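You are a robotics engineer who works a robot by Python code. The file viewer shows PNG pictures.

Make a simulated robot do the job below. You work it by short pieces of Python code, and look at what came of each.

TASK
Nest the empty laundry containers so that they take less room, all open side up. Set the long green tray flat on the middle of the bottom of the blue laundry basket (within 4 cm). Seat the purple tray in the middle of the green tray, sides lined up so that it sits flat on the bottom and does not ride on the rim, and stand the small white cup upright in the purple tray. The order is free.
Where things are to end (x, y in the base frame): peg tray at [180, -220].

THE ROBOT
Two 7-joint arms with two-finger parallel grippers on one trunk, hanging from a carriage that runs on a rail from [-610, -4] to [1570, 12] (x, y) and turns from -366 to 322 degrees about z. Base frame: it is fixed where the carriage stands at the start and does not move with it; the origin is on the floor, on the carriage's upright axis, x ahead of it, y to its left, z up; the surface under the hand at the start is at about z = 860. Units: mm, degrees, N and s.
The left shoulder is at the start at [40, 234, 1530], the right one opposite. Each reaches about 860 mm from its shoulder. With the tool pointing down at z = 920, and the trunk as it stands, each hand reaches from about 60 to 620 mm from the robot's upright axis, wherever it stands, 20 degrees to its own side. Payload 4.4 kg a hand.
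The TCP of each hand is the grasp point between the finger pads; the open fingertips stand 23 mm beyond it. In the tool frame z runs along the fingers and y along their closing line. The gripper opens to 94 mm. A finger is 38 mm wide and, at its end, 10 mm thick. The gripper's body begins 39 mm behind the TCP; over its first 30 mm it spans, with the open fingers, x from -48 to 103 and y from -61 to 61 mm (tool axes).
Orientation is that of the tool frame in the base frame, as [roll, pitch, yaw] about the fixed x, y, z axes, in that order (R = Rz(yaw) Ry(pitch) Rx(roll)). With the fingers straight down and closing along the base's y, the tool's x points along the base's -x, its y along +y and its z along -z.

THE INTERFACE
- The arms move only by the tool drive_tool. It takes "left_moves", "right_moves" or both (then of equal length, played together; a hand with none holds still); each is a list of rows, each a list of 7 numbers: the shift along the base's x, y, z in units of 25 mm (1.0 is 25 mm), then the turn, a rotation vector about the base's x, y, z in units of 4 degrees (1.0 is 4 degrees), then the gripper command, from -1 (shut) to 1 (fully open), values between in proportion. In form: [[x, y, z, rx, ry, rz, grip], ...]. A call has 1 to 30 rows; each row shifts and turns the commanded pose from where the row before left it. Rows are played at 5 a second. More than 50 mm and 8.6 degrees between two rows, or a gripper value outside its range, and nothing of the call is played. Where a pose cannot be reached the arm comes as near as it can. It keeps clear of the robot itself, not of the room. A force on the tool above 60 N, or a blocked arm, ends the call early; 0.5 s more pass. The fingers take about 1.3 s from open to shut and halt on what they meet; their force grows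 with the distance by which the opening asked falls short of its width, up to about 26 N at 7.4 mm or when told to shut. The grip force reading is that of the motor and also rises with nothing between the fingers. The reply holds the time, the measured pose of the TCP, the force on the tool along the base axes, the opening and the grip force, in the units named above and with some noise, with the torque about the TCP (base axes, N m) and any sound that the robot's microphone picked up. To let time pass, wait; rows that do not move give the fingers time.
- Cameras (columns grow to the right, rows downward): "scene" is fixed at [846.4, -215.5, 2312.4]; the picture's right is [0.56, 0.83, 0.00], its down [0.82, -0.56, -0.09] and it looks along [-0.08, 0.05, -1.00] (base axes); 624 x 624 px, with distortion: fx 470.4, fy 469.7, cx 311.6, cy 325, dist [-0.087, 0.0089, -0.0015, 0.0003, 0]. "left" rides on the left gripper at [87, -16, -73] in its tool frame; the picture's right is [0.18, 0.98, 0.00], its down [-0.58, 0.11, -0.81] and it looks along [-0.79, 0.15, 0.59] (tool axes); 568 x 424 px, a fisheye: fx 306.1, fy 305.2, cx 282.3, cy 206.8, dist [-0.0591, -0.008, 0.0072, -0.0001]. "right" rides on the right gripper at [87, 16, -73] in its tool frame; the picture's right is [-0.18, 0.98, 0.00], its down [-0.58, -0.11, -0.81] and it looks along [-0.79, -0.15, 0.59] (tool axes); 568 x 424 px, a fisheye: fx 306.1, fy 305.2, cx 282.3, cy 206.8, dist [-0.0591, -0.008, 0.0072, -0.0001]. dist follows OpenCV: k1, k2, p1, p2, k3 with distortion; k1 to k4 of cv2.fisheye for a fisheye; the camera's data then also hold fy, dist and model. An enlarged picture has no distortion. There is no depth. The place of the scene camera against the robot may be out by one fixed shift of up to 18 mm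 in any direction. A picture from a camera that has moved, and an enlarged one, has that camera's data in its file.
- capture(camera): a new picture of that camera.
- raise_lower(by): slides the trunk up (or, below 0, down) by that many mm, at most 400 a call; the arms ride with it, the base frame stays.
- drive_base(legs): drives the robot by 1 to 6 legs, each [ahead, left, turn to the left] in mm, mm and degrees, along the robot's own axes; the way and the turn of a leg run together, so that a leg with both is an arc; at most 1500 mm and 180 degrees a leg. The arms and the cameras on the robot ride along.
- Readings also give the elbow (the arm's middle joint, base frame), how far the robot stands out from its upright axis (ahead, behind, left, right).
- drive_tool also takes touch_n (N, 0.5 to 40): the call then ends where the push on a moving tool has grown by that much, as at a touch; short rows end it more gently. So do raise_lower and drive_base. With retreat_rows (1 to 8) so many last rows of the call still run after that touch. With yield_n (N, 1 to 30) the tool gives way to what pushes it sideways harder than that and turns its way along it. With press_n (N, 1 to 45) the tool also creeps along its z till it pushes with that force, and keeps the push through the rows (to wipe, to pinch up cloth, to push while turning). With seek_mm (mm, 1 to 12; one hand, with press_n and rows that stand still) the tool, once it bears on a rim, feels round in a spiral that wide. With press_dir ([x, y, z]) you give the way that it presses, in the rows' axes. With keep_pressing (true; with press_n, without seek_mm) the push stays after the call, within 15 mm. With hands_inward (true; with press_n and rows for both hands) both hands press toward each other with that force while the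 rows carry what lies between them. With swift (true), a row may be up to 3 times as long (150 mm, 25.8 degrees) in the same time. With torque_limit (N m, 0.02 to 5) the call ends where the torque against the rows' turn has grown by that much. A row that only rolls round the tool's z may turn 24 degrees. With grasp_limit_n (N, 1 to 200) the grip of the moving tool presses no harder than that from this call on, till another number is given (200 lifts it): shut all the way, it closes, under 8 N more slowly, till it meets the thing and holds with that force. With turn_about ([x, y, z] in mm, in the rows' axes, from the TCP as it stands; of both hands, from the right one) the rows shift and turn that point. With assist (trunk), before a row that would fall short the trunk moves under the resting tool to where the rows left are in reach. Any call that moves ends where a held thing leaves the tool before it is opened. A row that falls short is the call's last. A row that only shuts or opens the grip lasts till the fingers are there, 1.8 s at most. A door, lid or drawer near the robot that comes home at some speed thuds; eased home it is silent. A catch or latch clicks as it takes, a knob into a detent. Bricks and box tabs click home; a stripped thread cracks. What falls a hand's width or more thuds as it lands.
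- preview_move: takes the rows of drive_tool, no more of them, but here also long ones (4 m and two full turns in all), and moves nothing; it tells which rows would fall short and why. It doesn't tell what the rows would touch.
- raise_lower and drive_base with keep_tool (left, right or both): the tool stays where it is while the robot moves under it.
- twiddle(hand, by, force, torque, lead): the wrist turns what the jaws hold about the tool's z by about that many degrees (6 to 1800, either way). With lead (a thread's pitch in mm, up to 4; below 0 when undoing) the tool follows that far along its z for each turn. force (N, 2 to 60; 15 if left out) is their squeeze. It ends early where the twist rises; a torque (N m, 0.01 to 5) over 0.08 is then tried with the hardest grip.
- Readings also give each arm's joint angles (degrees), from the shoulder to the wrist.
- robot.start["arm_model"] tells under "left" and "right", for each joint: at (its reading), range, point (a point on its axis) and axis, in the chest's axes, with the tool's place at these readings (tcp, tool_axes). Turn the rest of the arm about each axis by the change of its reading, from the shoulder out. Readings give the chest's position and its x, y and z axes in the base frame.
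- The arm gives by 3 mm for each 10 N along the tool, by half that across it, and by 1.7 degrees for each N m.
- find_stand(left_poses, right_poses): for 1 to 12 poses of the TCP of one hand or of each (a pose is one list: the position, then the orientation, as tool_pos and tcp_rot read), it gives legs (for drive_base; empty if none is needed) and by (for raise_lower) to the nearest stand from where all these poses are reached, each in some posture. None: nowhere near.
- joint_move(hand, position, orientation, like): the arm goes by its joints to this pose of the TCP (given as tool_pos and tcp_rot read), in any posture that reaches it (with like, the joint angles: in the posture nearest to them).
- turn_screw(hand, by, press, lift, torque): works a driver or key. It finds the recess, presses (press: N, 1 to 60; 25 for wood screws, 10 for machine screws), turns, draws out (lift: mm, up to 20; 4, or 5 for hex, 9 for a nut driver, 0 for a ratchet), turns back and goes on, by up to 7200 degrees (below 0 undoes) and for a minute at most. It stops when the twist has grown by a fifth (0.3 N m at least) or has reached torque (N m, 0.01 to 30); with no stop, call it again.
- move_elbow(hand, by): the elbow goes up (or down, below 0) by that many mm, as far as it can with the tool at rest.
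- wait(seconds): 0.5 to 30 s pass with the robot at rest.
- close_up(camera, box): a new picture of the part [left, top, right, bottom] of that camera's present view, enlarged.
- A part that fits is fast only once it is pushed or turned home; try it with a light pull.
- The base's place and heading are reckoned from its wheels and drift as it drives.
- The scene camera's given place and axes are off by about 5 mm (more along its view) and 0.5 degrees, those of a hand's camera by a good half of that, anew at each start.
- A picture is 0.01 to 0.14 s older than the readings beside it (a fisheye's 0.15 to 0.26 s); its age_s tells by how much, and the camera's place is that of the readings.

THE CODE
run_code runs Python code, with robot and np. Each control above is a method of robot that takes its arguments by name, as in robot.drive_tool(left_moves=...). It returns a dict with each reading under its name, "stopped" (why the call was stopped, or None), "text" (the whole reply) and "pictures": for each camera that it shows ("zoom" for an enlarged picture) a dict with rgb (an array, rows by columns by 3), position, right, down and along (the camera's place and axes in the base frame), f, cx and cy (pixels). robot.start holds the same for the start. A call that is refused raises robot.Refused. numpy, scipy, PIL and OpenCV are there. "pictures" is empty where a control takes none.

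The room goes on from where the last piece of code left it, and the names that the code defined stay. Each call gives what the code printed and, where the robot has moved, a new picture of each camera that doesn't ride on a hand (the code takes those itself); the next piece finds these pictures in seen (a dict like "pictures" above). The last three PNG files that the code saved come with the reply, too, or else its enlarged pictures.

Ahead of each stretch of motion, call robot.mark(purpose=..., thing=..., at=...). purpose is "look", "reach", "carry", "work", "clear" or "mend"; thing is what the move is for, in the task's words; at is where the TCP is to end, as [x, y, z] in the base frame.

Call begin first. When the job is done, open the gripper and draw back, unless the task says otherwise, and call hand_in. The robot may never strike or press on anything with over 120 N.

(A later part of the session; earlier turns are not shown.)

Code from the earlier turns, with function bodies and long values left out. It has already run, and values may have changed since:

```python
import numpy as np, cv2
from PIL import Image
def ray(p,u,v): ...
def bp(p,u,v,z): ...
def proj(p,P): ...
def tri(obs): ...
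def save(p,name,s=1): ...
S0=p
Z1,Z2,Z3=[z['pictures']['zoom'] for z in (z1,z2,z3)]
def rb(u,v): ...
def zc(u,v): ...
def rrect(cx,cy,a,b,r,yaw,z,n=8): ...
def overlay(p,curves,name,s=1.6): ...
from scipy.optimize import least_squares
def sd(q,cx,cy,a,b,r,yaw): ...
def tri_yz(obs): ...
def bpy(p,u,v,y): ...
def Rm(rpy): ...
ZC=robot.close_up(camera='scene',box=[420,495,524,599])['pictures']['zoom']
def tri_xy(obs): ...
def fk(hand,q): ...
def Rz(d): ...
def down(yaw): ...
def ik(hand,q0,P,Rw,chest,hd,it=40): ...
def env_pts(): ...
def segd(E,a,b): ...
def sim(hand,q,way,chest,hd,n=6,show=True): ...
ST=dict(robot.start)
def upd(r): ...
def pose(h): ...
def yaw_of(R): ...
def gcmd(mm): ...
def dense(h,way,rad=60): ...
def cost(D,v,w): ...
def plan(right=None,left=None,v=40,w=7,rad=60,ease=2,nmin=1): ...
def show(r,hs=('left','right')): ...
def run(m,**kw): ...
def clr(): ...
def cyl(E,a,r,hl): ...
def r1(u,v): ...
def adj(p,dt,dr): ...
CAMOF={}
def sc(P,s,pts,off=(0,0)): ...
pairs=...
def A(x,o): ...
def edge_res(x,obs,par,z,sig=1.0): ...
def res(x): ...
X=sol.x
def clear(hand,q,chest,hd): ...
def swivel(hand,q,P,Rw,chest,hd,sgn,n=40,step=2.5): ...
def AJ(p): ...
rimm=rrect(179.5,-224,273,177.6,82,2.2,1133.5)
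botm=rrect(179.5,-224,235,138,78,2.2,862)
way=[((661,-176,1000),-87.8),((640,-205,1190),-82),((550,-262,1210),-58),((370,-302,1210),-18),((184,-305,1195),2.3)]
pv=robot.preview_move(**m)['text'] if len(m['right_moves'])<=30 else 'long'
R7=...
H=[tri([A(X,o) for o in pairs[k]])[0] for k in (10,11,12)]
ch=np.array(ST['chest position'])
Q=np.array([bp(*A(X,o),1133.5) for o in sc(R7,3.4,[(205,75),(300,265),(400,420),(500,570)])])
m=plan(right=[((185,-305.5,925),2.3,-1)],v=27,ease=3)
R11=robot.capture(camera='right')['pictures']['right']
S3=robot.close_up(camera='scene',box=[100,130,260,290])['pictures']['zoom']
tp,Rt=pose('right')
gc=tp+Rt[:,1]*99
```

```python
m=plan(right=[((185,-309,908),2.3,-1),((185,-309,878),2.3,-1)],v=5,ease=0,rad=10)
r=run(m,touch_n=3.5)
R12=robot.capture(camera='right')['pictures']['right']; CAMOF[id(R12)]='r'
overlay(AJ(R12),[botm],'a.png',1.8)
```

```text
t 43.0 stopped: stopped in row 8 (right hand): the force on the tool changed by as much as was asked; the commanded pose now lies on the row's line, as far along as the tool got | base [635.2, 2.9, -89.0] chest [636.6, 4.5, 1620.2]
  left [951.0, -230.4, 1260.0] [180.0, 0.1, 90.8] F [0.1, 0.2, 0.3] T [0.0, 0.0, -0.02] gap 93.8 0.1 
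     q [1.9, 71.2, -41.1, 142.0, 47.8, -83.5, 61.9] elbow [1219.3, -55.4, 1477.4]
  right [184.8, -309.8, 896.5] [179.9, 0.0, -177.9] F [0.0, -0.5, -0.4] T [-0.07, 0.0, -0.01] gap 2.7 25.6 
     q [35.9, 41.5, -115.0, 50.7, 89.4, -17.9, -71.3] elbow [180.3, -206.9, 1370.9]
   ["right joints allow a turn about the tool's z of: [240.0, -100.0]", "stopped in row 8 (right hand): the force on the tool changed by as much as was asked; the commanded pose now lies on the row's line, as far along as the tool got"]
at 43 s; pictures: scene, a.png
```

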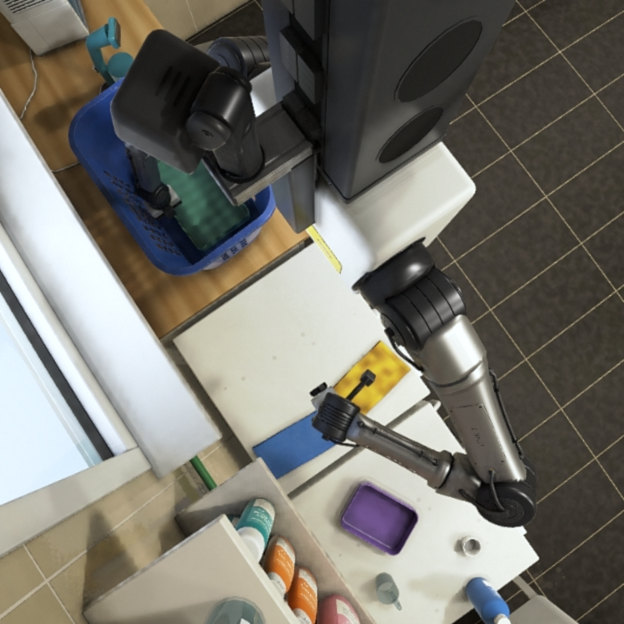

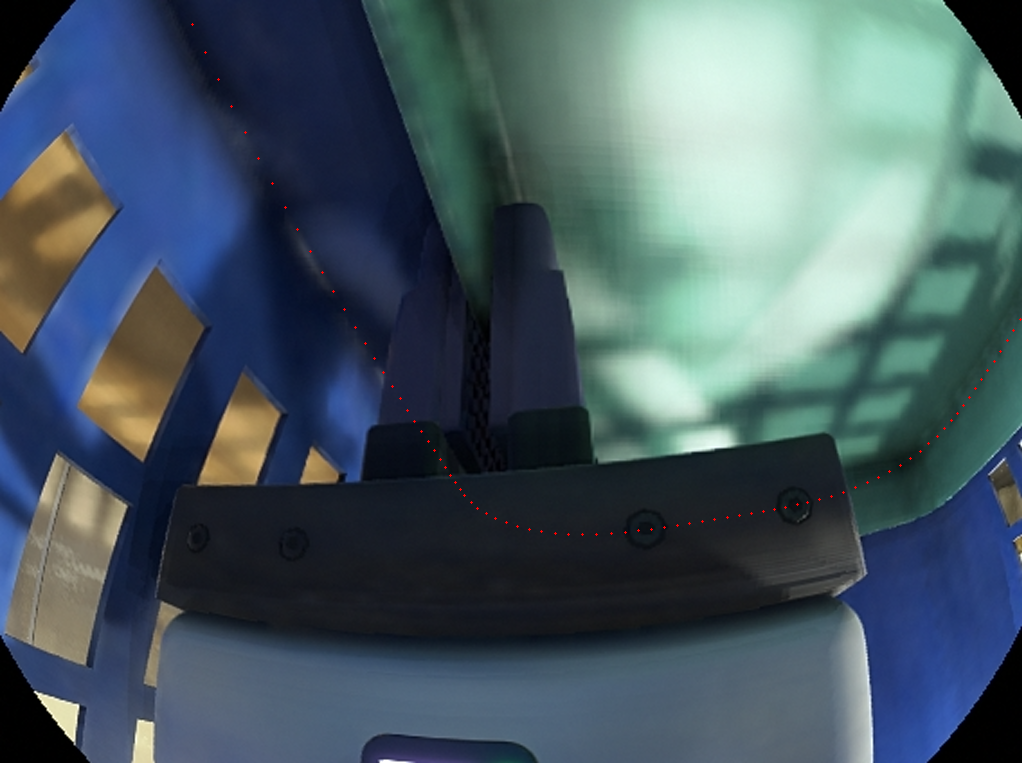

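```python
r=run(dict(right_moves=[[0,0.02,-0.08,0,0,0,-1]]*3+[[0,0,0,0,0,0,-1]]*3),touch_n=7)
R12=robot.capture(camera='right')['pictures']['right']; CAMOF[id(R12)]='r'
overlay(AJ(R12),[botm],'a.png',1.8)
```

```text
t 44.0 stopped: stopped in row 2 (right hand): the force on the tool changed by as much as was asked; the commanded pose now lies on the row's line, as far along as the tool got | base [635.2, 2.9, -89.0] chest [636.6, 4.4, 1620.2]
  left [951.0, -230.4, 1260.0] [180.0, 0.1, 90.8] F [-0.5, 1.0, 0.2] T [-0.02, -0.01, 0.01] gap 93.8 0.1 
     q [1.9, 71.2, -41.1, 142.0, 47.8, -83.5, 61.9] elbow [1219.3, -55.4, 1477.4]
  right [184.4, -310.1, 896.5] [179.9, -0.1, -177.9] F [0.2, -0.6, -0.4] T [-0.03, 0.11, 0.01] gap 2.7 26.1 
     q [35.9, 41.5, -115.0, 50.6, 89.1, -18.0, -71.1] elbow [180.3, -206.9, 1370.9]
   ["right joints allow a turn about the tool's z of: [240.0, -100.0]", "stopped in row 2 (right hand): the force on the tool changed by as much as was asked; the commanded pose now lies on the row's line, as far along as the tool got"]
at 44 s; pictures: scene, a.png
```

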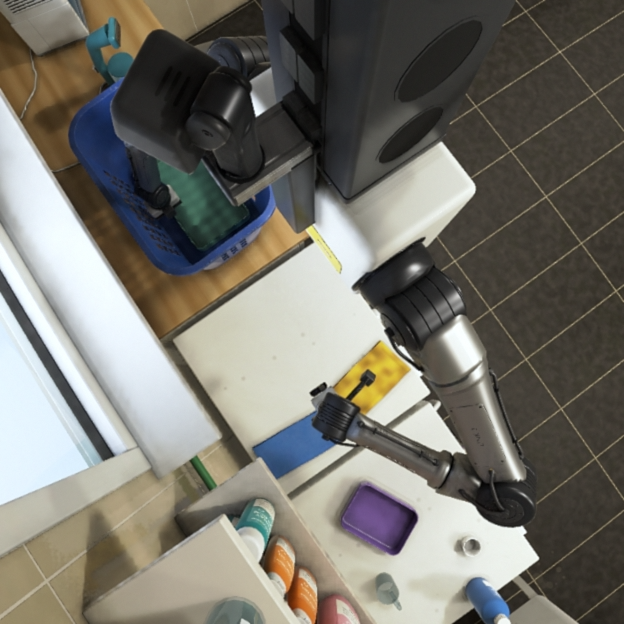

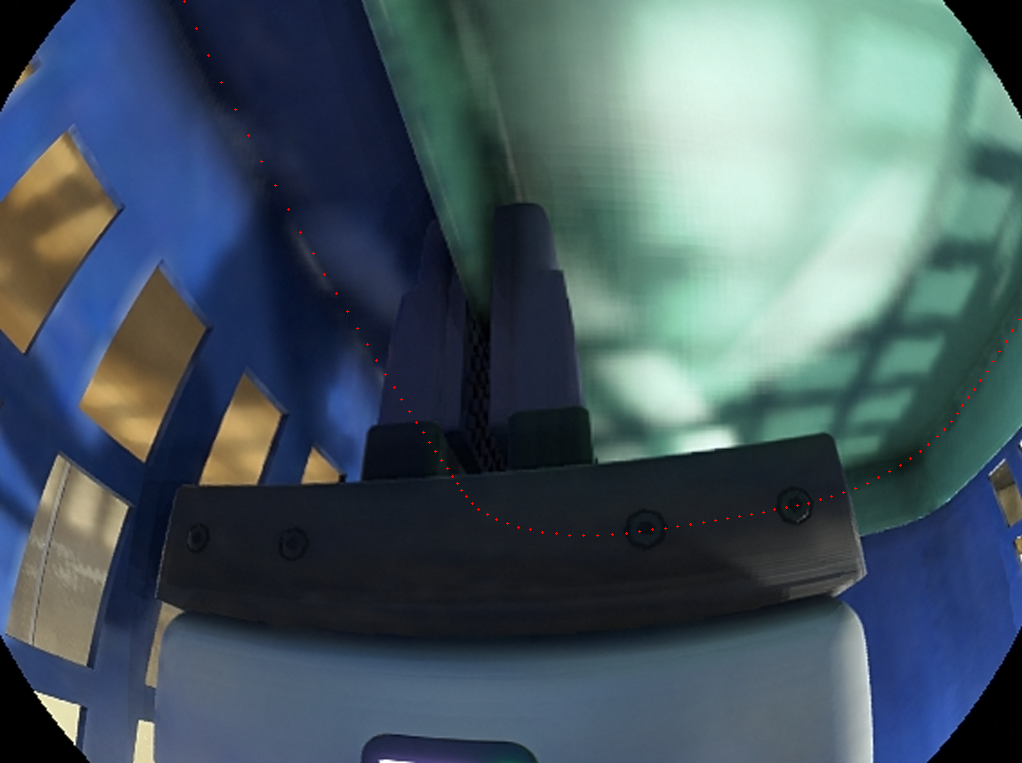

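```python
ZLP=robot.close_up(camera='left',box=[410,30,568,190])['pictures']['zoom']; CAMOF[id(ZLP)]='l'
ZP2=robot.close_up(camera='scene',box=[328,467,432,571])['pictures']['zoom']; CAMOF[id(ZP2)]='s'
save(ZLP,'a.png',1.8); save(ZP2,'b.png',1.6); save(ZC,'c.png',1.6)
```

```text
at 44 s; pictures: a.png, b.png, c.png
```

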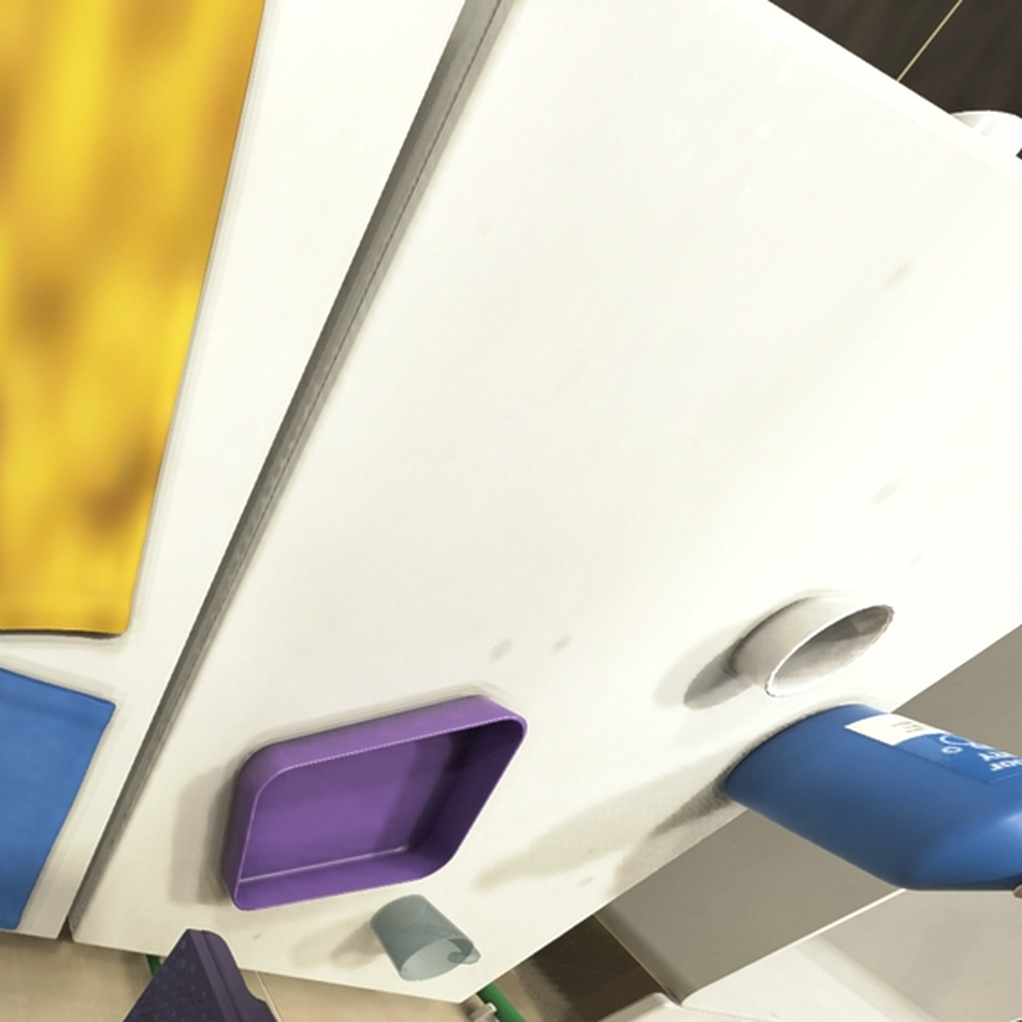

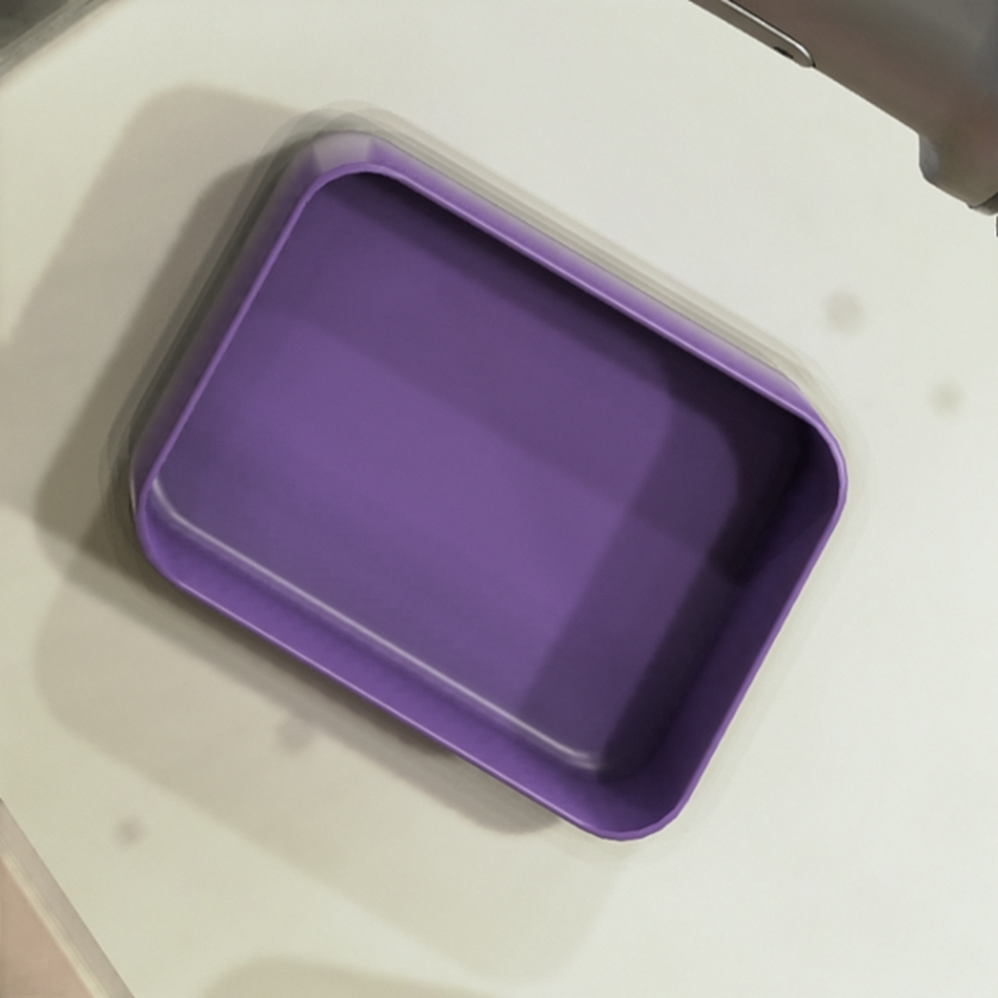

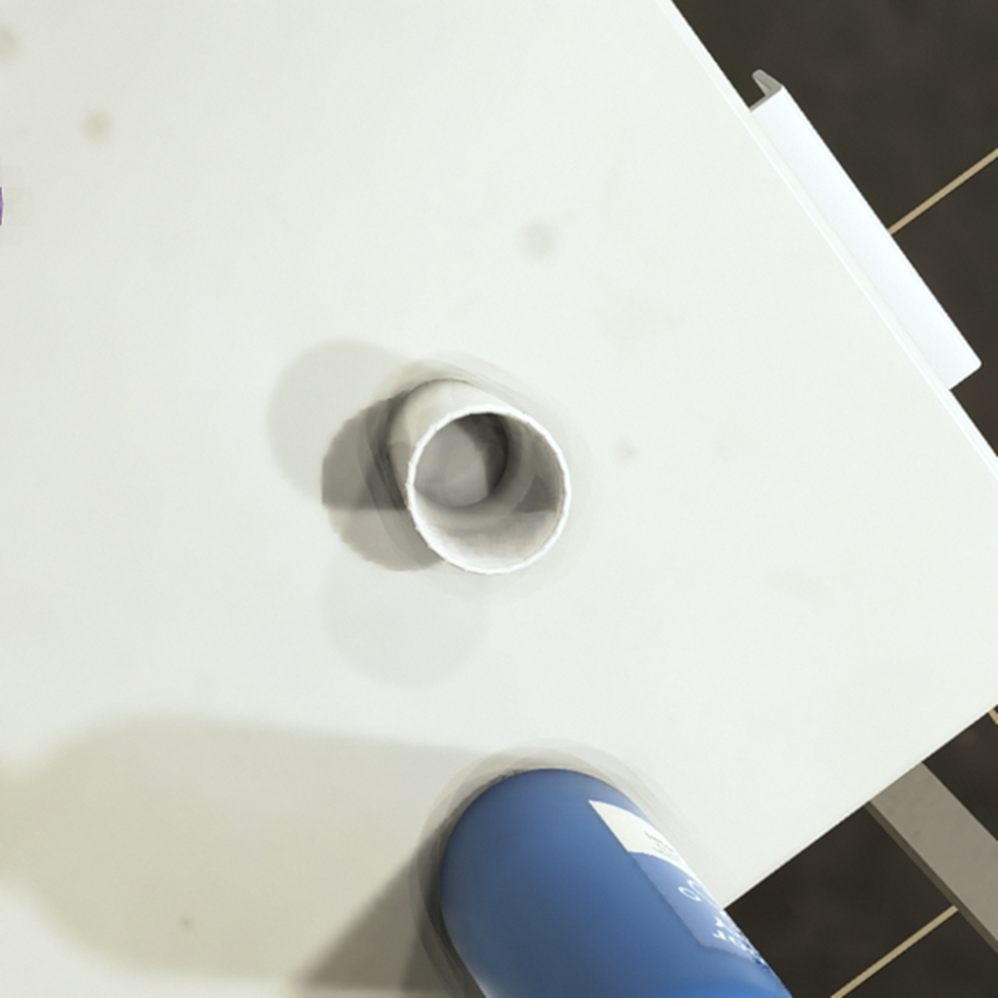

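```python
pur_s=sc(ZP2,1.6,[(370,168),(500,238),(650,325),(800,411),(835,448),(844,485),(800,585),(740,700),(685,805),(655,831),(615,838),(450,748),(300,660),(175,583),(143,540),(145,495),(220,355),(300,205),(330,177)])
pur_l=sc(ZLP,1.8,[(285,772),(400,742),(490,718),(524,722),(490,785),(445,868),(420,882),(340,897),(250,909),(235,898),(245,845),(260,792)])
def fitP(x): return np.array(edge_res(X,pur_s+pur_l,x[:6],x[6]))
s=least_squares(fitP,[1325,-300,97,73,22,26,910]); PUR=s.x; print('purple',PUR,np.abs(s.fun).max())
cup_s=sc(ZC,1.6,[(408,485),(425,432),(483,408),(540,425),(569,485),(555,545),(495,574),(435,549)])
cup_l=sc(ZLP,1.8,[(767,686),(790,653),(835,622),(888,606),(885,632),(850,664),(790,696)])
def fitC(x): return np.array(edge_res(X,cup_s+cup_l,(x[0],x[1],x[2],x[2],x[2],0),x[3]))
s=least_squares(fitC,[1544,-127,28,920]); CUP=s.x; print('cup',CUP,np.abs(s.fun).max())
for a,b in [(sc(ZLP,1.8,[(502,650)]),sc(ZP2,1.6,[(845,311)])),(sc(ZLP,1.8,[(561,644)]),sc(ZP2,1.6,[(946,398)])),(sc(ZLP,1.8,[(886,491)]),sc(ZC,1.6,[(538,240)]))]:
    print('spot',tri([A(X,o) for o in a+b]))
print('bottle top ray',[bp(*A(X,(Z3,572,602)),z) for z in (1060,1100,1140)],'base',bp(*A(X,(ZC,540/1.6,880/1.6)),855))
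overlay(AJ(ZLP),[rrect(*PUR),rrect(*PUR[:6],852),rrect(CUP[0],CUP[1],CUP[2],CUP[2],CUP[2],0,CUP[3]),rrect(CUP[0],CUP[1],23,23,23,0,852)],'a.png',1.8)
```

```text
purple [1347.2 -318.1  101.1   76.2   24.5   25.7  884.7] 2.561559180986481
cup [1583.  -135.5   27.9  878.3] 1.1804459122234685
spot (array([1381.9, -184.2,  834.2]), [1.7, 1.7])
spot (array([1425.2, -172.3,  833.6]), [2.2, 2.2])
spot (array([1545.9,  -65.4,  834. ]), [3.0, 3.0])
bottle top ray [array([1713.6, -191.9, 1060. ]), array([1686.5, -192.6, 1100. ]), array([1659.5, -193.2, 1140. ])] base [1709.5 -197.8  855. ]
at 44 s; pictures: a.png
```

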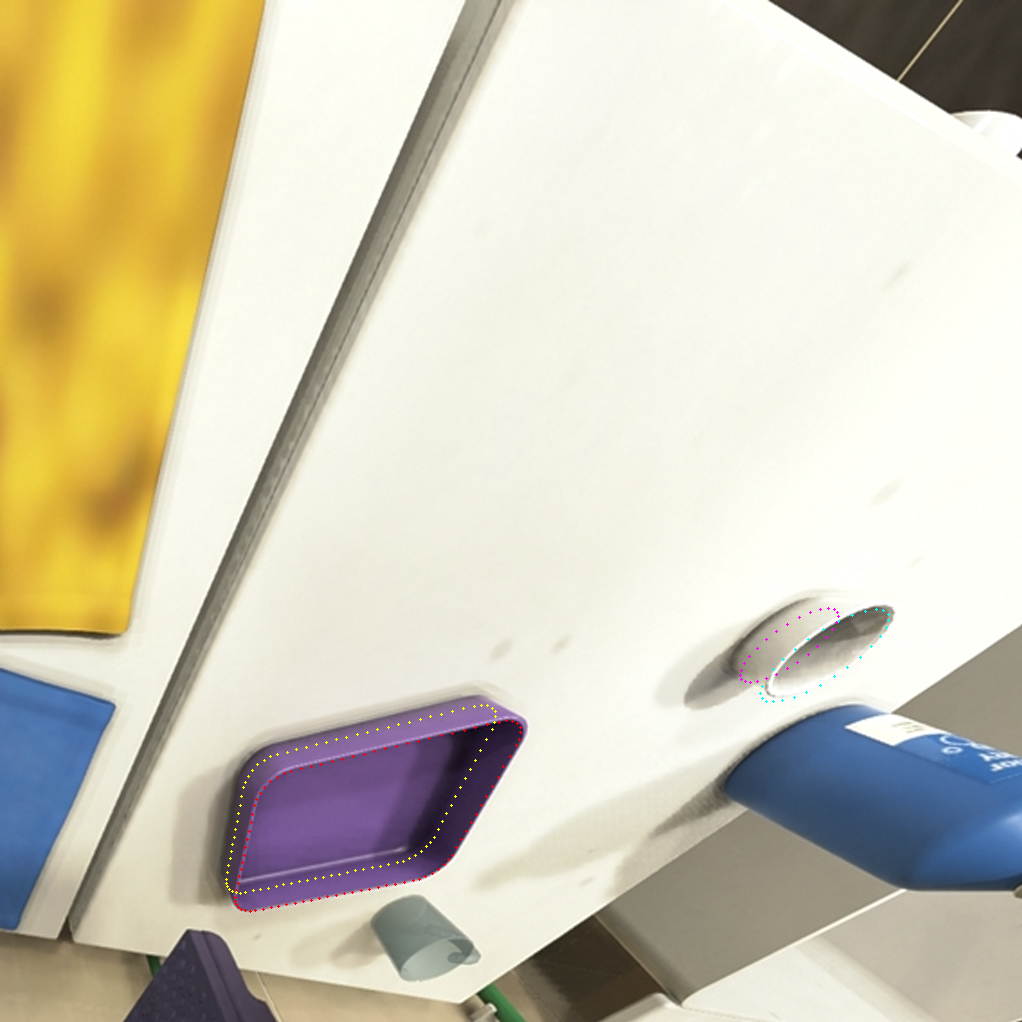

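```python
_env0=env_pts
def env_pts():
    e=_env0(); zs=np.arange(860,1090,10.); e['bottle']=np.c_[zs*0+1708,zs*0-195,zs]
    xs=np.arange(935,1750,10.); e['shelf']=np.r_[tuple(np.c_[xs,xs*0-390,xs*0+z] for z in (1400,1430,1470,1520,1570,1620))]
    return e
ch=np.array(ST['chest position'])
for ry in (-230,-280):
    print('=== travel y',ry)
    qq=sim('right',ST['right_joint angles'],[((184,-310,896),2),((185,-306,960),2),((230,-285,1190),-20),((637+ry,-270,1205),-64)],ch,-89.2,n=8)
    for Xs in (1470,):
        c2=np.array([Xs,10,1620.])
        print(clear('right',qq,c2,-89.2))
        q2=sim('right',qq,[((Xs+ry,-265,1205),-64),((1245,-330,1050),-64),((1251,-360,960),-64),((1251,-360,880),-64),((1251,-350,960),-64),((1240,-270,1100),-80),((Xs-200,-215,1215),-88)],c2,-89.2,n=8)
for Xs in (1420,1470):
    c2=np.array([Xs,10,1620.])
    ql=sim('left',ST['left_joint angles'],[((Xs+313,-226,1260),-89),((1600,-150,1130),-90),((1574,-136,970),-90),((1574,-136,880),-90),((1574,-136,1100),-90),((Xs+240,-215,1215),-90)],c2,-89.2,n=8)
print([bp(*A(X,(S0,103,30)),z) for z in (1050,1150,1250)],[bp(*A(X,(S0,122,66)),z) for z in (950,1000,1100)],bp(*A(X,(S0,110,90)),880))
```

```text
=== travel y -230
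(185, -306, 960) 2 err 0.0 [  44.   52. -119.   71.   66.  -22.  -47.] elbow [ 128. -209. 1429.] {'rim': 32, 'sill': 143, 'shelf': 590, 'bottle': 1333}
(230, -285, 1190) -20 err 0.0 [  60.   80. -109.  121.   55.  -53.  -15.] elbow [  41. -122. 1563.] {'rim': 33, 'sill': 90, 'shelf': 590, 'bottle': 1333}
(407, -270, 1205) -64 err 0.0 [  52.   58. -101.  132.   44.  -74.   58.] elbow [ 104. -217. 1478.] {'rim': 78, 'sill': 94, 'shelf': 480, 'bottle': 1214}
(array([ 937.4, -211. , 1477.6]), {'rim': 512, 'sill': 207, 'shelf': 68, 'bottle': 406})
(1245, -330, 1050) -64 err 0.0 [  45.   44. -103.   99.   44.  -57.   48.] elbow [1002. -238. 1410.] {'rim': 512, 'sill': 190, 'shelf': 66, 'bottle': 381}
(1251, -360, 960) -64 err 0.0 [  41.   33. -104.   75.   49.  -46.   39.] elbow [1063. -247. 1364.] {'rim': 533, 'sill': 193, 'shelf': 80, 'bottle': 381}
(1251, -360, 880) -64 err 0.0 [  35.   21. -103.   49.   58.  -35.   26.] elbow [1133. -233. 1319.] {'rim': 570, 'sill': 226, 'shelf': 84, 'bottle': 384}
(1251, -350, 960) -64 err 0.0 [  40.   33. -104.   76.   48.  -46.   41.] elbow [1059. -244. 1364.] {'rim': 562, 'sill': 220, 'shelf': 84, 'bottle': 381}
(1240, -270, 1100) -80 err 0.0 [  41.   52. -100.  115.   37.  -65.   70.] elbow [ 964. -202. 1423.] {'rim': 505, 'sill': 200, 'shelf': 87, 'bottle': 374}
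(1270, -215, 1215) -88 err 0.0 [ 42.  55. -96. 139.  37. -83.  88.] elbow [ 950. -197. 1440.] {'rim': 501, 'sill': 207, 'shelf': 106, 'bottle': 374}
=== travel y -280
(185, -306, 960) 2 err 0.0 [  44.   52. -119.   71.   66.  -22.  -47.] elbow [ 128. -209. 1429.] {'rim': 32, 'sill': 143, 'shelf': 590, 'bottle': 1333}
(230, -285, 1190) -20 err 0.0 [  60.   80. -109.  121.   55.  -53.  -15.] elbow [  41. -122. 1563.] {'rim': 33, 'sill': 90, 'shelf': 590, 'bottle': 1333}
(357, -270, 1205) -64 err 0.0 [  54.   66. -103.  132.   45.  -68.   51.] elbow [  75. -184. 1508.] {'rim': 101, 'sill': 94, 'shelf': 529, 'bottle': 1264}
(array([ 908.2, -178.1, 1507.7]), {'rim': 509, 'sill': 230, 'shelf': 68, 'bottle': 452})
(1245, -330, 1050) -64 err 0.0 [  46.   44. -104.   99.   44.  -56.   49.] elbow [1002. -240. 1412.] {'rim': 508, 'sill': 189, 'shelf': 66, 'bottle': 381}
(1251, -360, 960) -64 err 0.0 [  41.   33. -104.   75.   49.  -45.   40.] elbow [1063. -249. 1366.] {'rim': 534, 'sill': 192, 'shelf': 78, 'bottle': 381}
(1251, -360, 880) -64 err 0.0 [  35.   21. -104.   49.   59.  -34.   26.] elbow [1133. -235. 1320.] {'rim': 571, 'sill': 225, 'shelf': 82, 'bottle': 384}
(1251, -350, 960) -64 err 0.0 [  41.   33. -105.   76.   48.  -45.   42.] elbow [1059. -246. 1366.] {'rim': 563, 'sill': 219, 'shelf': 82, 'bottle': 381}
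(1240, -270, 1100) -80 err 0.0 [  42.   52. -100.  115.   37.  -64.   70.] elbow [ 964. -204. 1425.] {'rim': 505, 'sill': 199, 'shelf': 85, 'bottle': 374}
(1270, -215, 1215) -88 err 0.0 [ 43.  55. -97. 139.  38. -83.  89.] elbow [ 950. -199. 1442.] {'rim': 502, 'sill': 206, 'shelf': 106, 'bottle': 374}
(1600, -150, 1130) -90 err 0.0 [ -5.  44. -60. 130.  16. -88.  67.] elbow [1894.  -13. 1331.] {'rim': 1068, 'sill': 743, 'shelf': 112, 'bottle': 58}
(1574, -136, 970) -90 err 0.0 [ -6.  32. -64.  98.   9. -67.  64.] elbow [1830.   -5. 1288.] {'rim': 1041, 'sill': 741, 'shelf': 212, 'bottle': 33}
(1574, -136, 880) -90 err 0.0 [ -3.  24. -65.  75.   8. -52.  61.] elbow [1781.  -17. 1266.] {'rim': 1041, 'sill': 750, 'shelf': 315, 'bottle': 44}
(1574, -136, 1100) -90 err 0.0 [ -7.  39. -62. 125.  11. -87.  67.] elbow [1869.   -3. 1312.] {'rim': 1041, 'sill': 726, 'shelf': 227, 'bottle': 44}
(1660, -215, 1215) -90 err 0.0 [  2.  54. -48. 139.  35. -94.  63.] elbow [1944.  -53. 1381.] {'rim': 1052, 'sill': 731, 'shelf': 115, 'bottle': 59}
(1600, -150, 1130) -90 err 0.0 [ -3.  36. -64. 128.  13. -94.  68.] elbow [1901.  -23. 1300.] {'rim': 1068, 'sill': 743, 'shelf': 112, 'bottle': 54}
(1574, -136, 970) -90 err 0.0 [ -4.  26. -67.  96.   7. -70.  67.] elbow [1844.  -15. 1271.] {'rim': 1041, 'sill': 741, 'shelf': 212, 'bottle': 33}
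(1574, -136, 880) -90 err 0.0 [ -2.  19. -68.  72.   7. -55.  65.] elbow [1796.  -27. 1255.] {'rim': 1041, 'sill': 750, 'shelf': 315, 'bottle': 38}
(1574, -136, 1100) -90 err 0.0 [ -4.  32. -66. 122.   9. -91.  69.] elbow [1876.  -14. 1286.] {'rim': 1041, 'sill': 726, 'shelf': 227, 'bottle': 42}
(1710, -215, 1215) -90 err 0.0 [  3.  54. -49. 139.  35. -94.  64.] elbow [1995.  -54. 1382.] {'rim': 1059, 'sill': 737, 'shelf': 115, 'bottle': 49}
[array([-360.5, -166. , 1050. ]), array([-265.6, -169.6, 1150. ]), array([-170.7, -173.3, 1250. ])] [array([-299.4, -178.1,  950. ]), array([-257.6, -179.4, 1000. ]), array([-174. , -181.9, 1100. ])] [-305.4 -256.   880. ]
at 44 s; pictures: none, as the robot has not moved
```

```python
robot.mark(purpose='clear',thing='long green tray',at=[400,-270,1205])
r=run(dict(right_moves=[[0,0,0,0,0,0,gcmd(22)]]))
tp,Rt=pose('right')
m=plan(right=[((tp[0],tp[1]+1,950),2,gcmd(22)),((195,-285,1080),-8,gcmd(30)),((240,-275,1200),-30,gcmd(44)),((400,-270,1208),-64,gcmd(50))],v=36,rad=50)
pv=robot.preview_move(**m)['text']; print(len(m['right_moves']),pv)
if pv.startswith('every'):
    r=run(m); clr(); print(r['stands out'])
    R13=robot.capture(camera='right')['pictures']['right']; CAMOF[id(R13)]='r'; save(R13,'a.png',1.6)
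    S4=robot.close_up(camera='scene',box=[100,110,280,290])['pictures']['zoom']; CAMOF[id(S4)]='s'
    overlay(AJ(S4),[rimm,botm,rrect(181,-211,171,100,22,2.2,905)],'b.png')
```

```text
t 44.7 stopped: None | base [635.2, 2.9, -89.0] chest [636.6, 4.4, 1620.2]
  left [951.1, -230.5, 1260.1] [180.0, 0.1, 90.8] F [-0.5, 0.2, 0.1] T [0.02, -0.02, -0.01] gap 93.8 0.1 
     q [1.9, 71.2, -41.1, 142.0, 47.7, -83.5, 61.9] elbow [1221.1, -55.8, 1479.7]
  right [186.5, -307.5, 898.7] [180.0, -0.3, -177.9] F [0.8, -0.5, -0.2] T [0.0, 0.01, 0.03] gap 21.4 0.0 
     q [36.0, 41.6, -115.2, 50.9, 88.5, -17.8, -70.3] elbow [179.0, -205.6, 1369.0]
   ["right joints allow a turn about the tool's z of: [240.0, -100.0]"]
16 every row is in reach
t 48.3 stopped: None | base [635.2, 2.9, -89.0] chest [636.9, 3.4, 1619.2]
  left [951.1, -230.5, 1260.1] [180.0, 0.1, 90.8] F [-0.2, -0.1, 0.3] T [-0.03, -0.02, 0.0] gap 93.8 0.0 
     q [2.0, 71.2, -41.1, 142.1, 47.8, -83.6, 61.9] elbow [1219.3, -55.9, 1479.1]
  right [398.1, -270.1, 1206.9] [-179.8, 0.0, 116.2] F [-0.3, 0.1, 0.4] T [-0.02, -0.01, -0.02] gap 49.7 0.1 
     q [51.8, 59.8, -100.6, 132.8, 44.5, -74.0, 56.4] elbow [96.2, -206.9, 1483.7]
   ["right joints allow a turn about the tool's z of: [180.0, -250.0]"]
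  clear left {'rim': 450, 'sill': 169, 'shelf': 97, 'bottle': 540}
  clear right {'rim': 83, 'sill': 105, 'shelf': 488, 'bottle': 1223}
[321.0, 94.0, 658.0, 612.0]
at 48 s; pictures: scene, a.png, b.png
```

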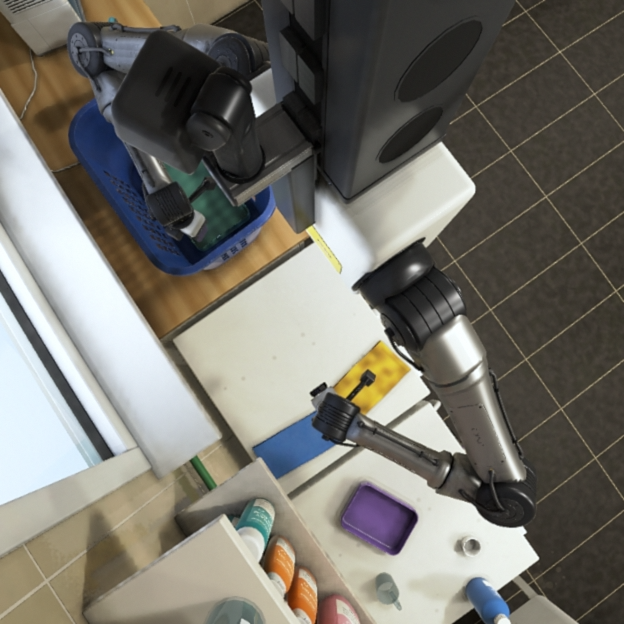

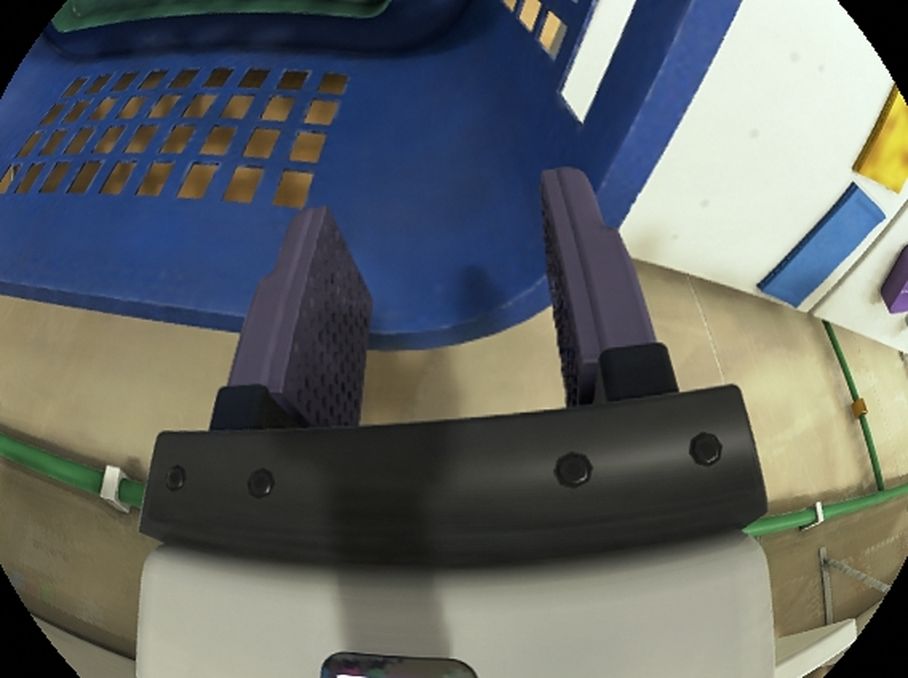

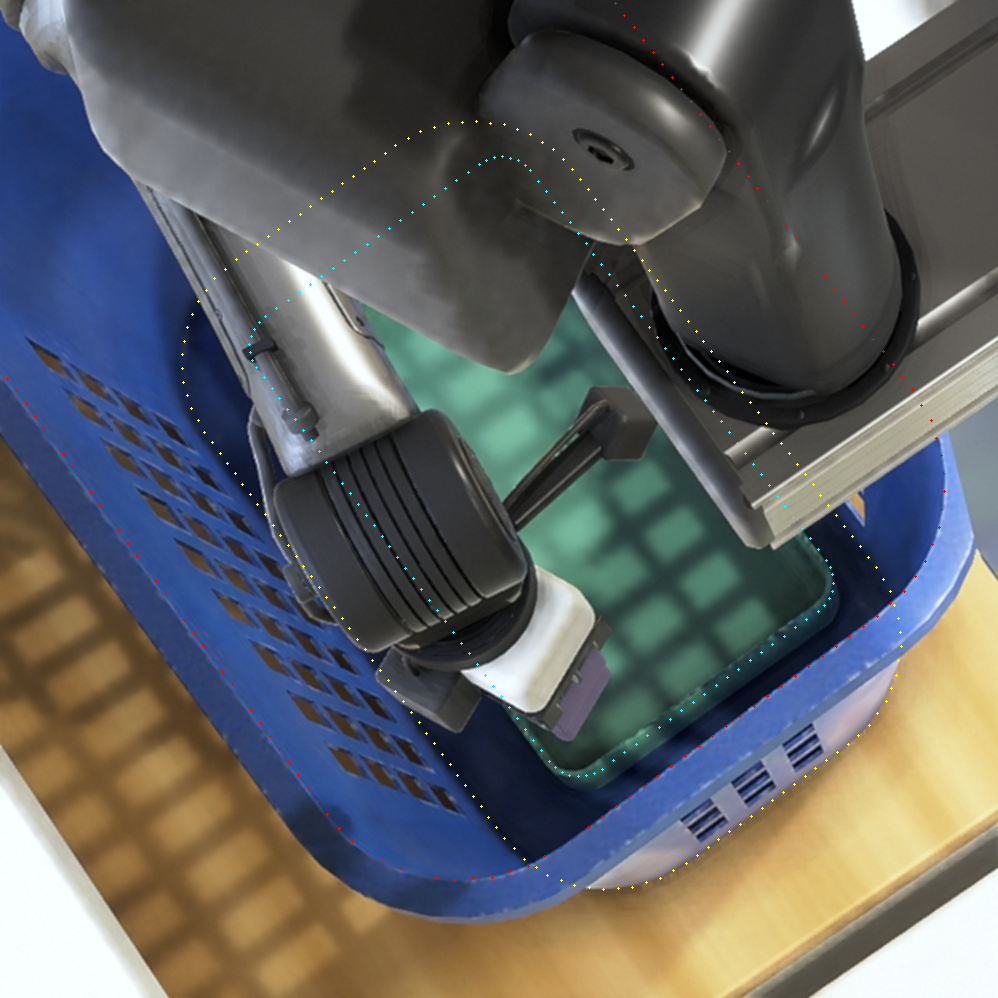

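```python
robot.mark(purpose='reach',thing='purple tray',at=[1213,-264,1207])
r=upd(robot.drive_base(legs=[[8,815,0]])); show(r); clr()
R14=robot.capture(camera='right')['pictures']['right']; CAMOF[id(R14)]='r'
L6=robot.capture(camera='left')['pictures']['left']; CAMOF[id(L6)]='l'
S5=robot.close_up(camera='scene',box=[70,55,290,280])['pictures']['zoom']; CAMOF[id(S5)]='s'
overlay(AJ(R14),[rrect(1341,-317,100,75,24,25.7,902)],'a.png',1.8)
overlay(AJ(L6),[rrect(1574,-136,27.5,27.5,27.5,0,896)],'b.png',1.8)
overlay(AJ(S5),[rimm,botm,rrect(181,-211,171,100,22,2.2,905)],'c.png')
```

```text
t 52.9 stopped: None | base [1453.7, 10.8, -89.3] chest [1453.7, 11.0, 1619.0]
  left [1764.7, -225.1, 1260.3] [180.0, 0.1, 90.7] F [-1.0, -0.2, -0.4] T [-0.02, 0.05, 0.01] gap 93.8 0.1 
     q [2.0, 71.3, -41.0, 142.1, 47.8, -83.5, 61.9] elbow [2034.8, -50.5, 1478.1]
  right [1211.7, -265.0, 1206.3] [-179.8, 0.0, 116.2] F [0.2, -0.8, -0.4] T [-0.03, -0.06, -0.03] gap 49.7 0.1 
     q [51.8, 59.9, -100.6, 132.8, 44.5, -73.8, 56.2] elbow [916.0, -202.6, 1481.1]
  clear left {'rim': 1244, 'sill': 879, 'shelf': 104, 'bottle': 148}
  clear right {'rim': 496, 'sill': 207, 'shelf': 69, 'bottle': 431}
at 53 s; pictures: scene, a.png, b.png, c.png
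```

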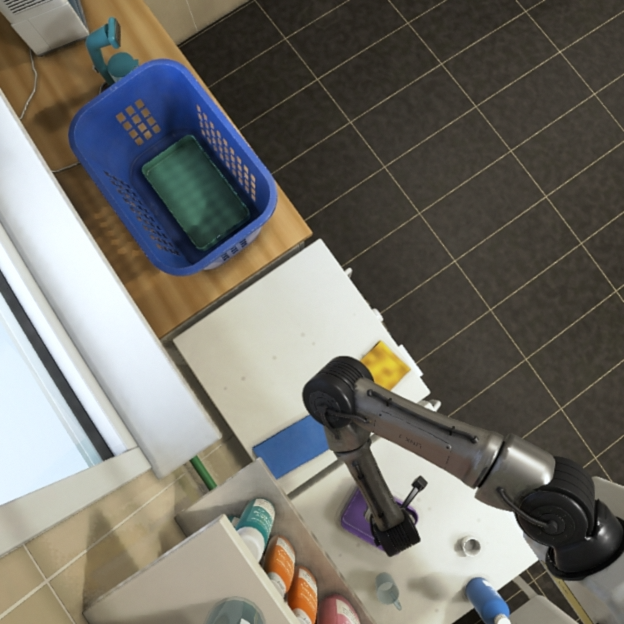

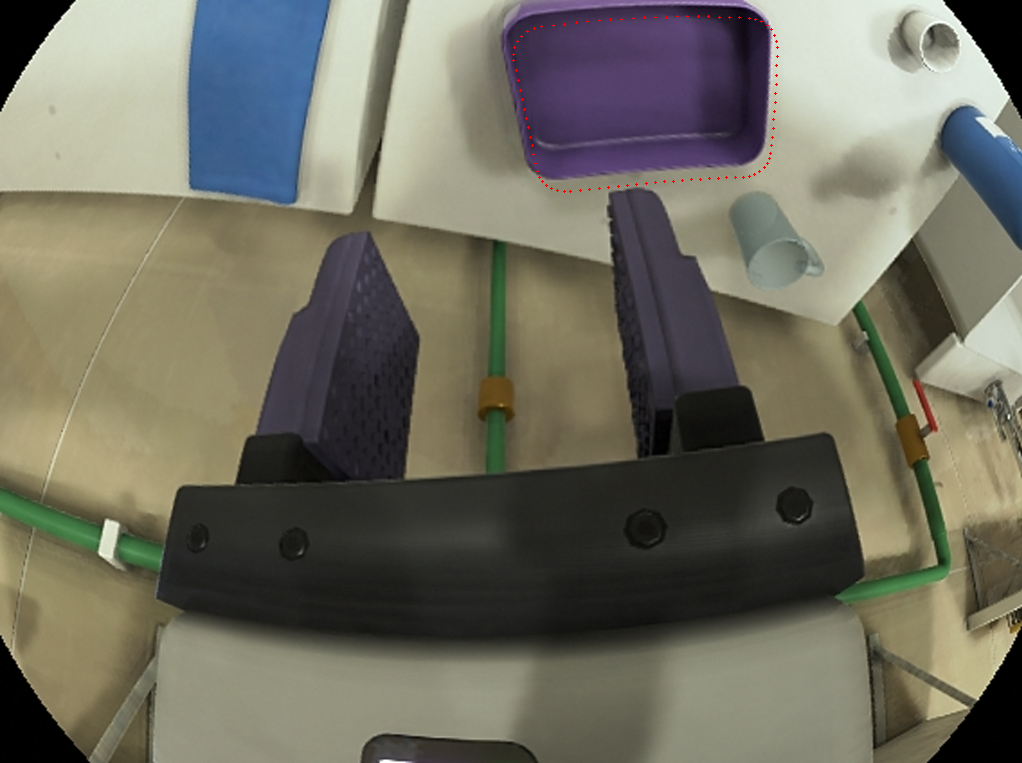

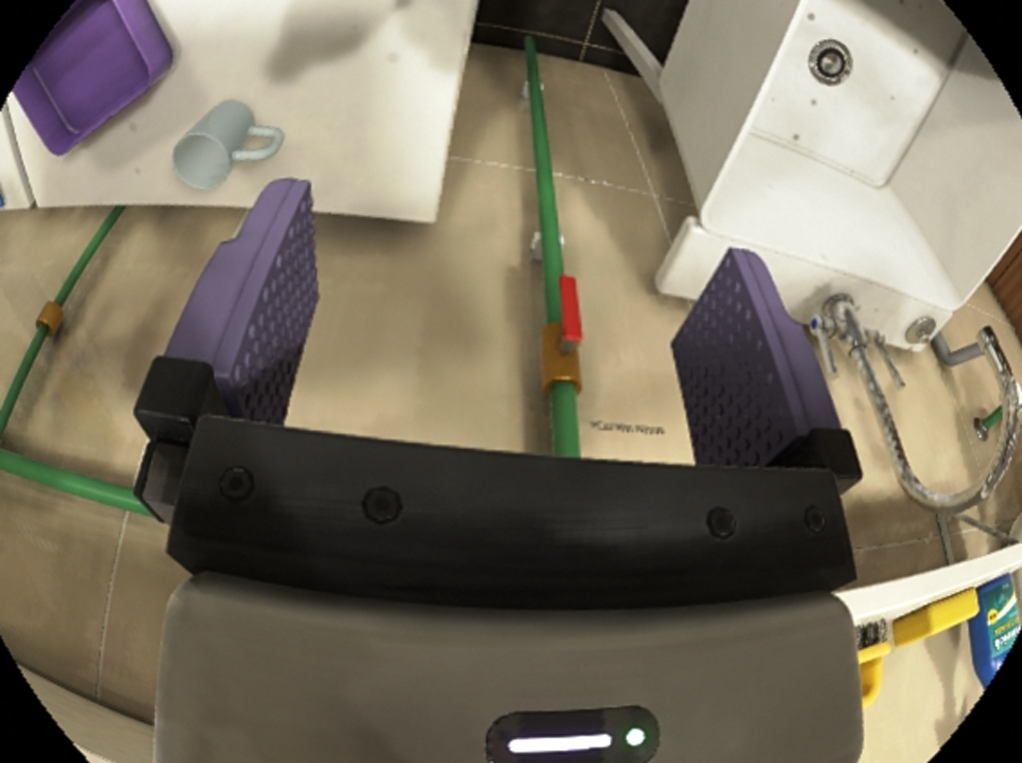

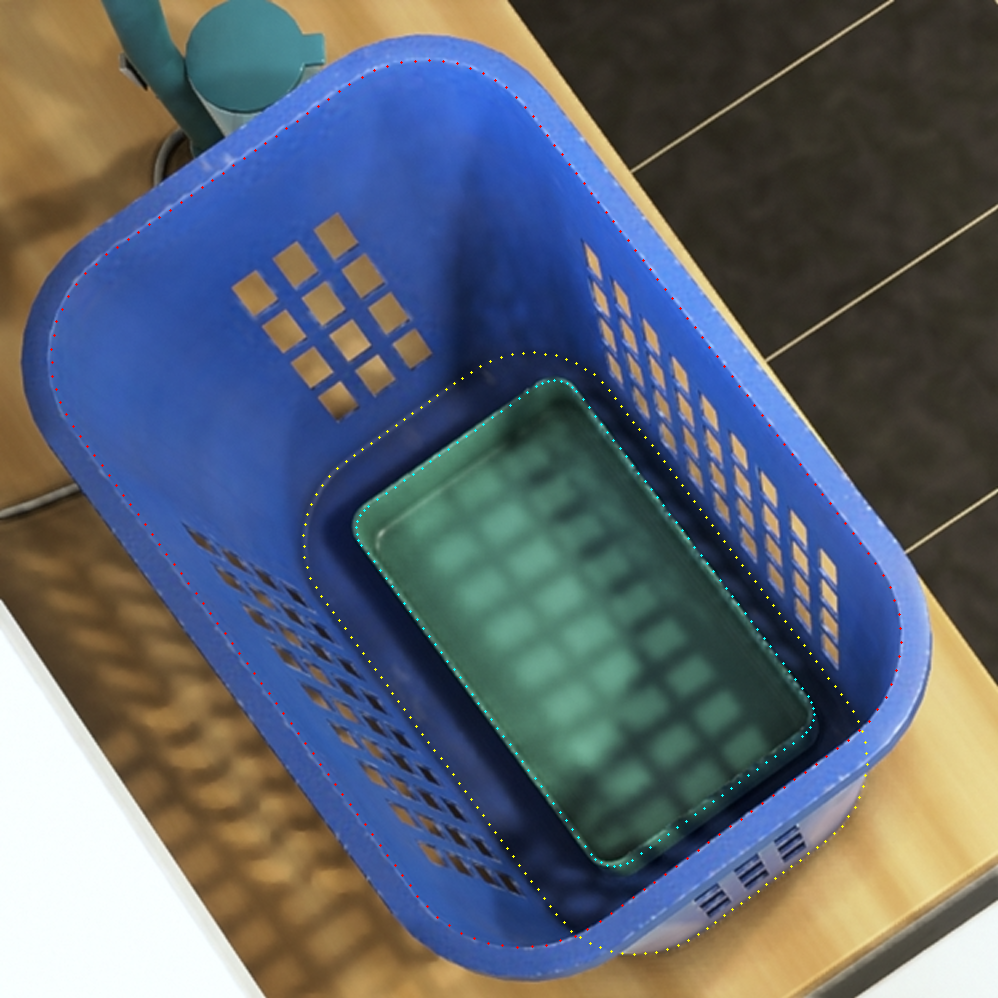

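```python
ZR=robot.close_up(camera='right',box=[265,0,565,170])['pictures']['zoom']; CAMOF[id(ZR)]='r'
ZLL=robot.close_up(camera='left',box=[0,0,180,120])['pictures']['zoom']; CAMOF[id(ZLL)]='l'
save(R14['rgb'][0:170,265:568],'a.png',3.4); save(L6['rgb'][0:130,0:270],'b.png',3.8)
```

```text
at 53 s; pictures: a.png, b.png
```

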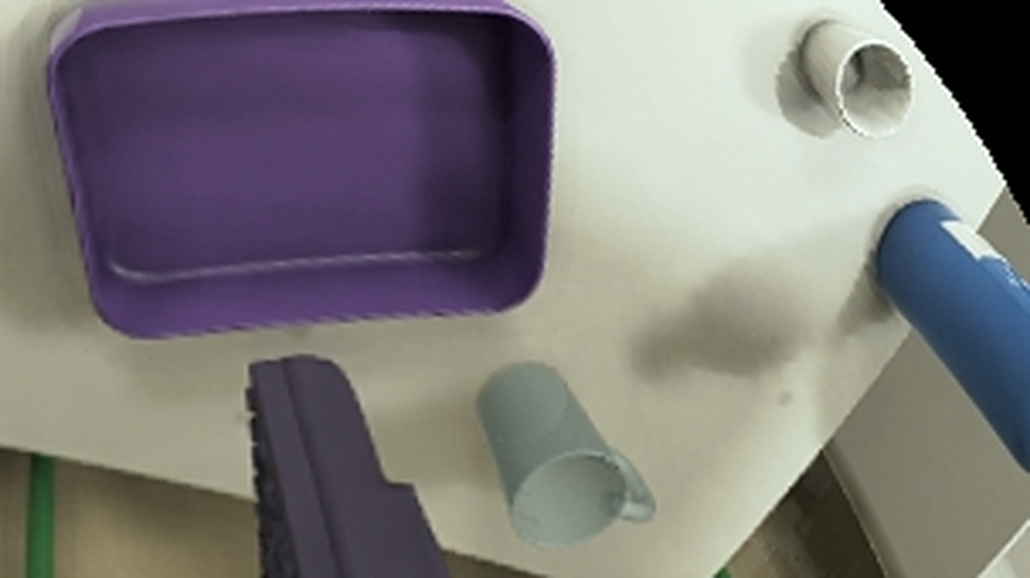

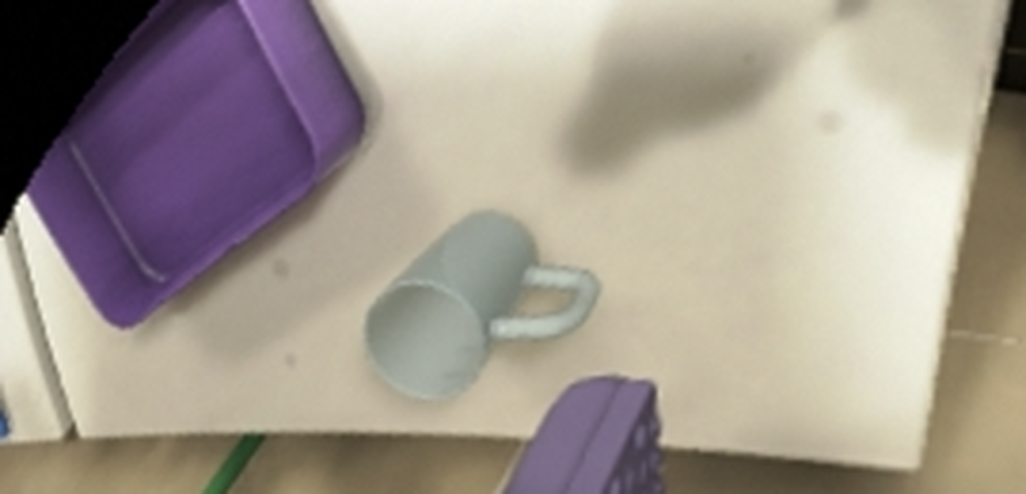

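```python
pr=sc(R14,3.4,[(54,80),(80,35),(150,18),(300,9),(470,8),(525,22),(552,65),(550,170),(541,275),(505,309),(330,322),(150,337),(108,325),(88,270),(70,180)],(265,0))
pl=sc(L6,3.8,[(245,10),(280,75),(313,150),(310,185),(240,242),(160,302),(125,327),(100,313),(65,255),(32,200)])
s=least_squares(lambda x:np.array(edge_res(X,pr+pl,x[:6],x[6])),[1335,-310,97,73,22,26,905]); PUR=s.x; print('purple',PUR,np.abs(s.fun).max())
print('spot',tri([A(X,o) for o in sc(R14,3.4,[(784,398)],(265,0))+sc(L6,3.8,[(829,122)])]))
print('corner',tri([A(X,o) for o in sc(R14,1.8,[(836,325)])+sc(L6,3.8,[(917,469)])]),tri([A(X,o) for o in sc(R14,1.8,[(373,218)])+sc(L6,3.8,[(78,438)])]))
cr=sc(R14,3.4,[(836,88),(846,52),(872,39),(902,56),(913,92),(902,124),(874,138),(846,122)],(265,0))
for z in (890,900,910,920):
    s=least_squares(lambda x:np.array(edge_res(X,cr,(x[0],x[1],x[2],x[2],x[2],0),z)),[1570,-130,27]); s2=least_squares(lambda x:np.array(edge_res(X,cup_s,(x[0],x[1],x[2],x[2],x[2],0),z)),[1570,-130,27]); print(z,s.x,s2.x)
s2=least_squares(lambda x:np.array(edge_res(X,pur_s,x[:6],PUR[6])),PUR[:6]); print('purple scene',s2.x)
```

```text
purple [1329.5 -307.5   98.6   73.    26.4   24.9  904.3] 2.0116237681161566
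spot (array([1675.2, -327.6,  854.6]), [1.8, 1.8])
corner (array([1737.6, -522. ,  853.5]), [0.4, 0.4]) (array([1143.6, -520.9,  858.2]), [0.2, 0.2])
890 [1566.3 -130.4   28.1] [1577.1 -136.7   27.7]
900 [1556.6 -131.6   27.4] [1572.1 -137.2   27.5]
910 [1546.9 -132.9   26.6] [1567.  -137.7   27.3]
920 [1591.6 -128.8   59.4] [1562.  -138.3   27.1]
purple scene [1340.5 -317.    99.7   74.5   24.1   25.6]
at 53 s; pictures: none, as the robot has not moved
```

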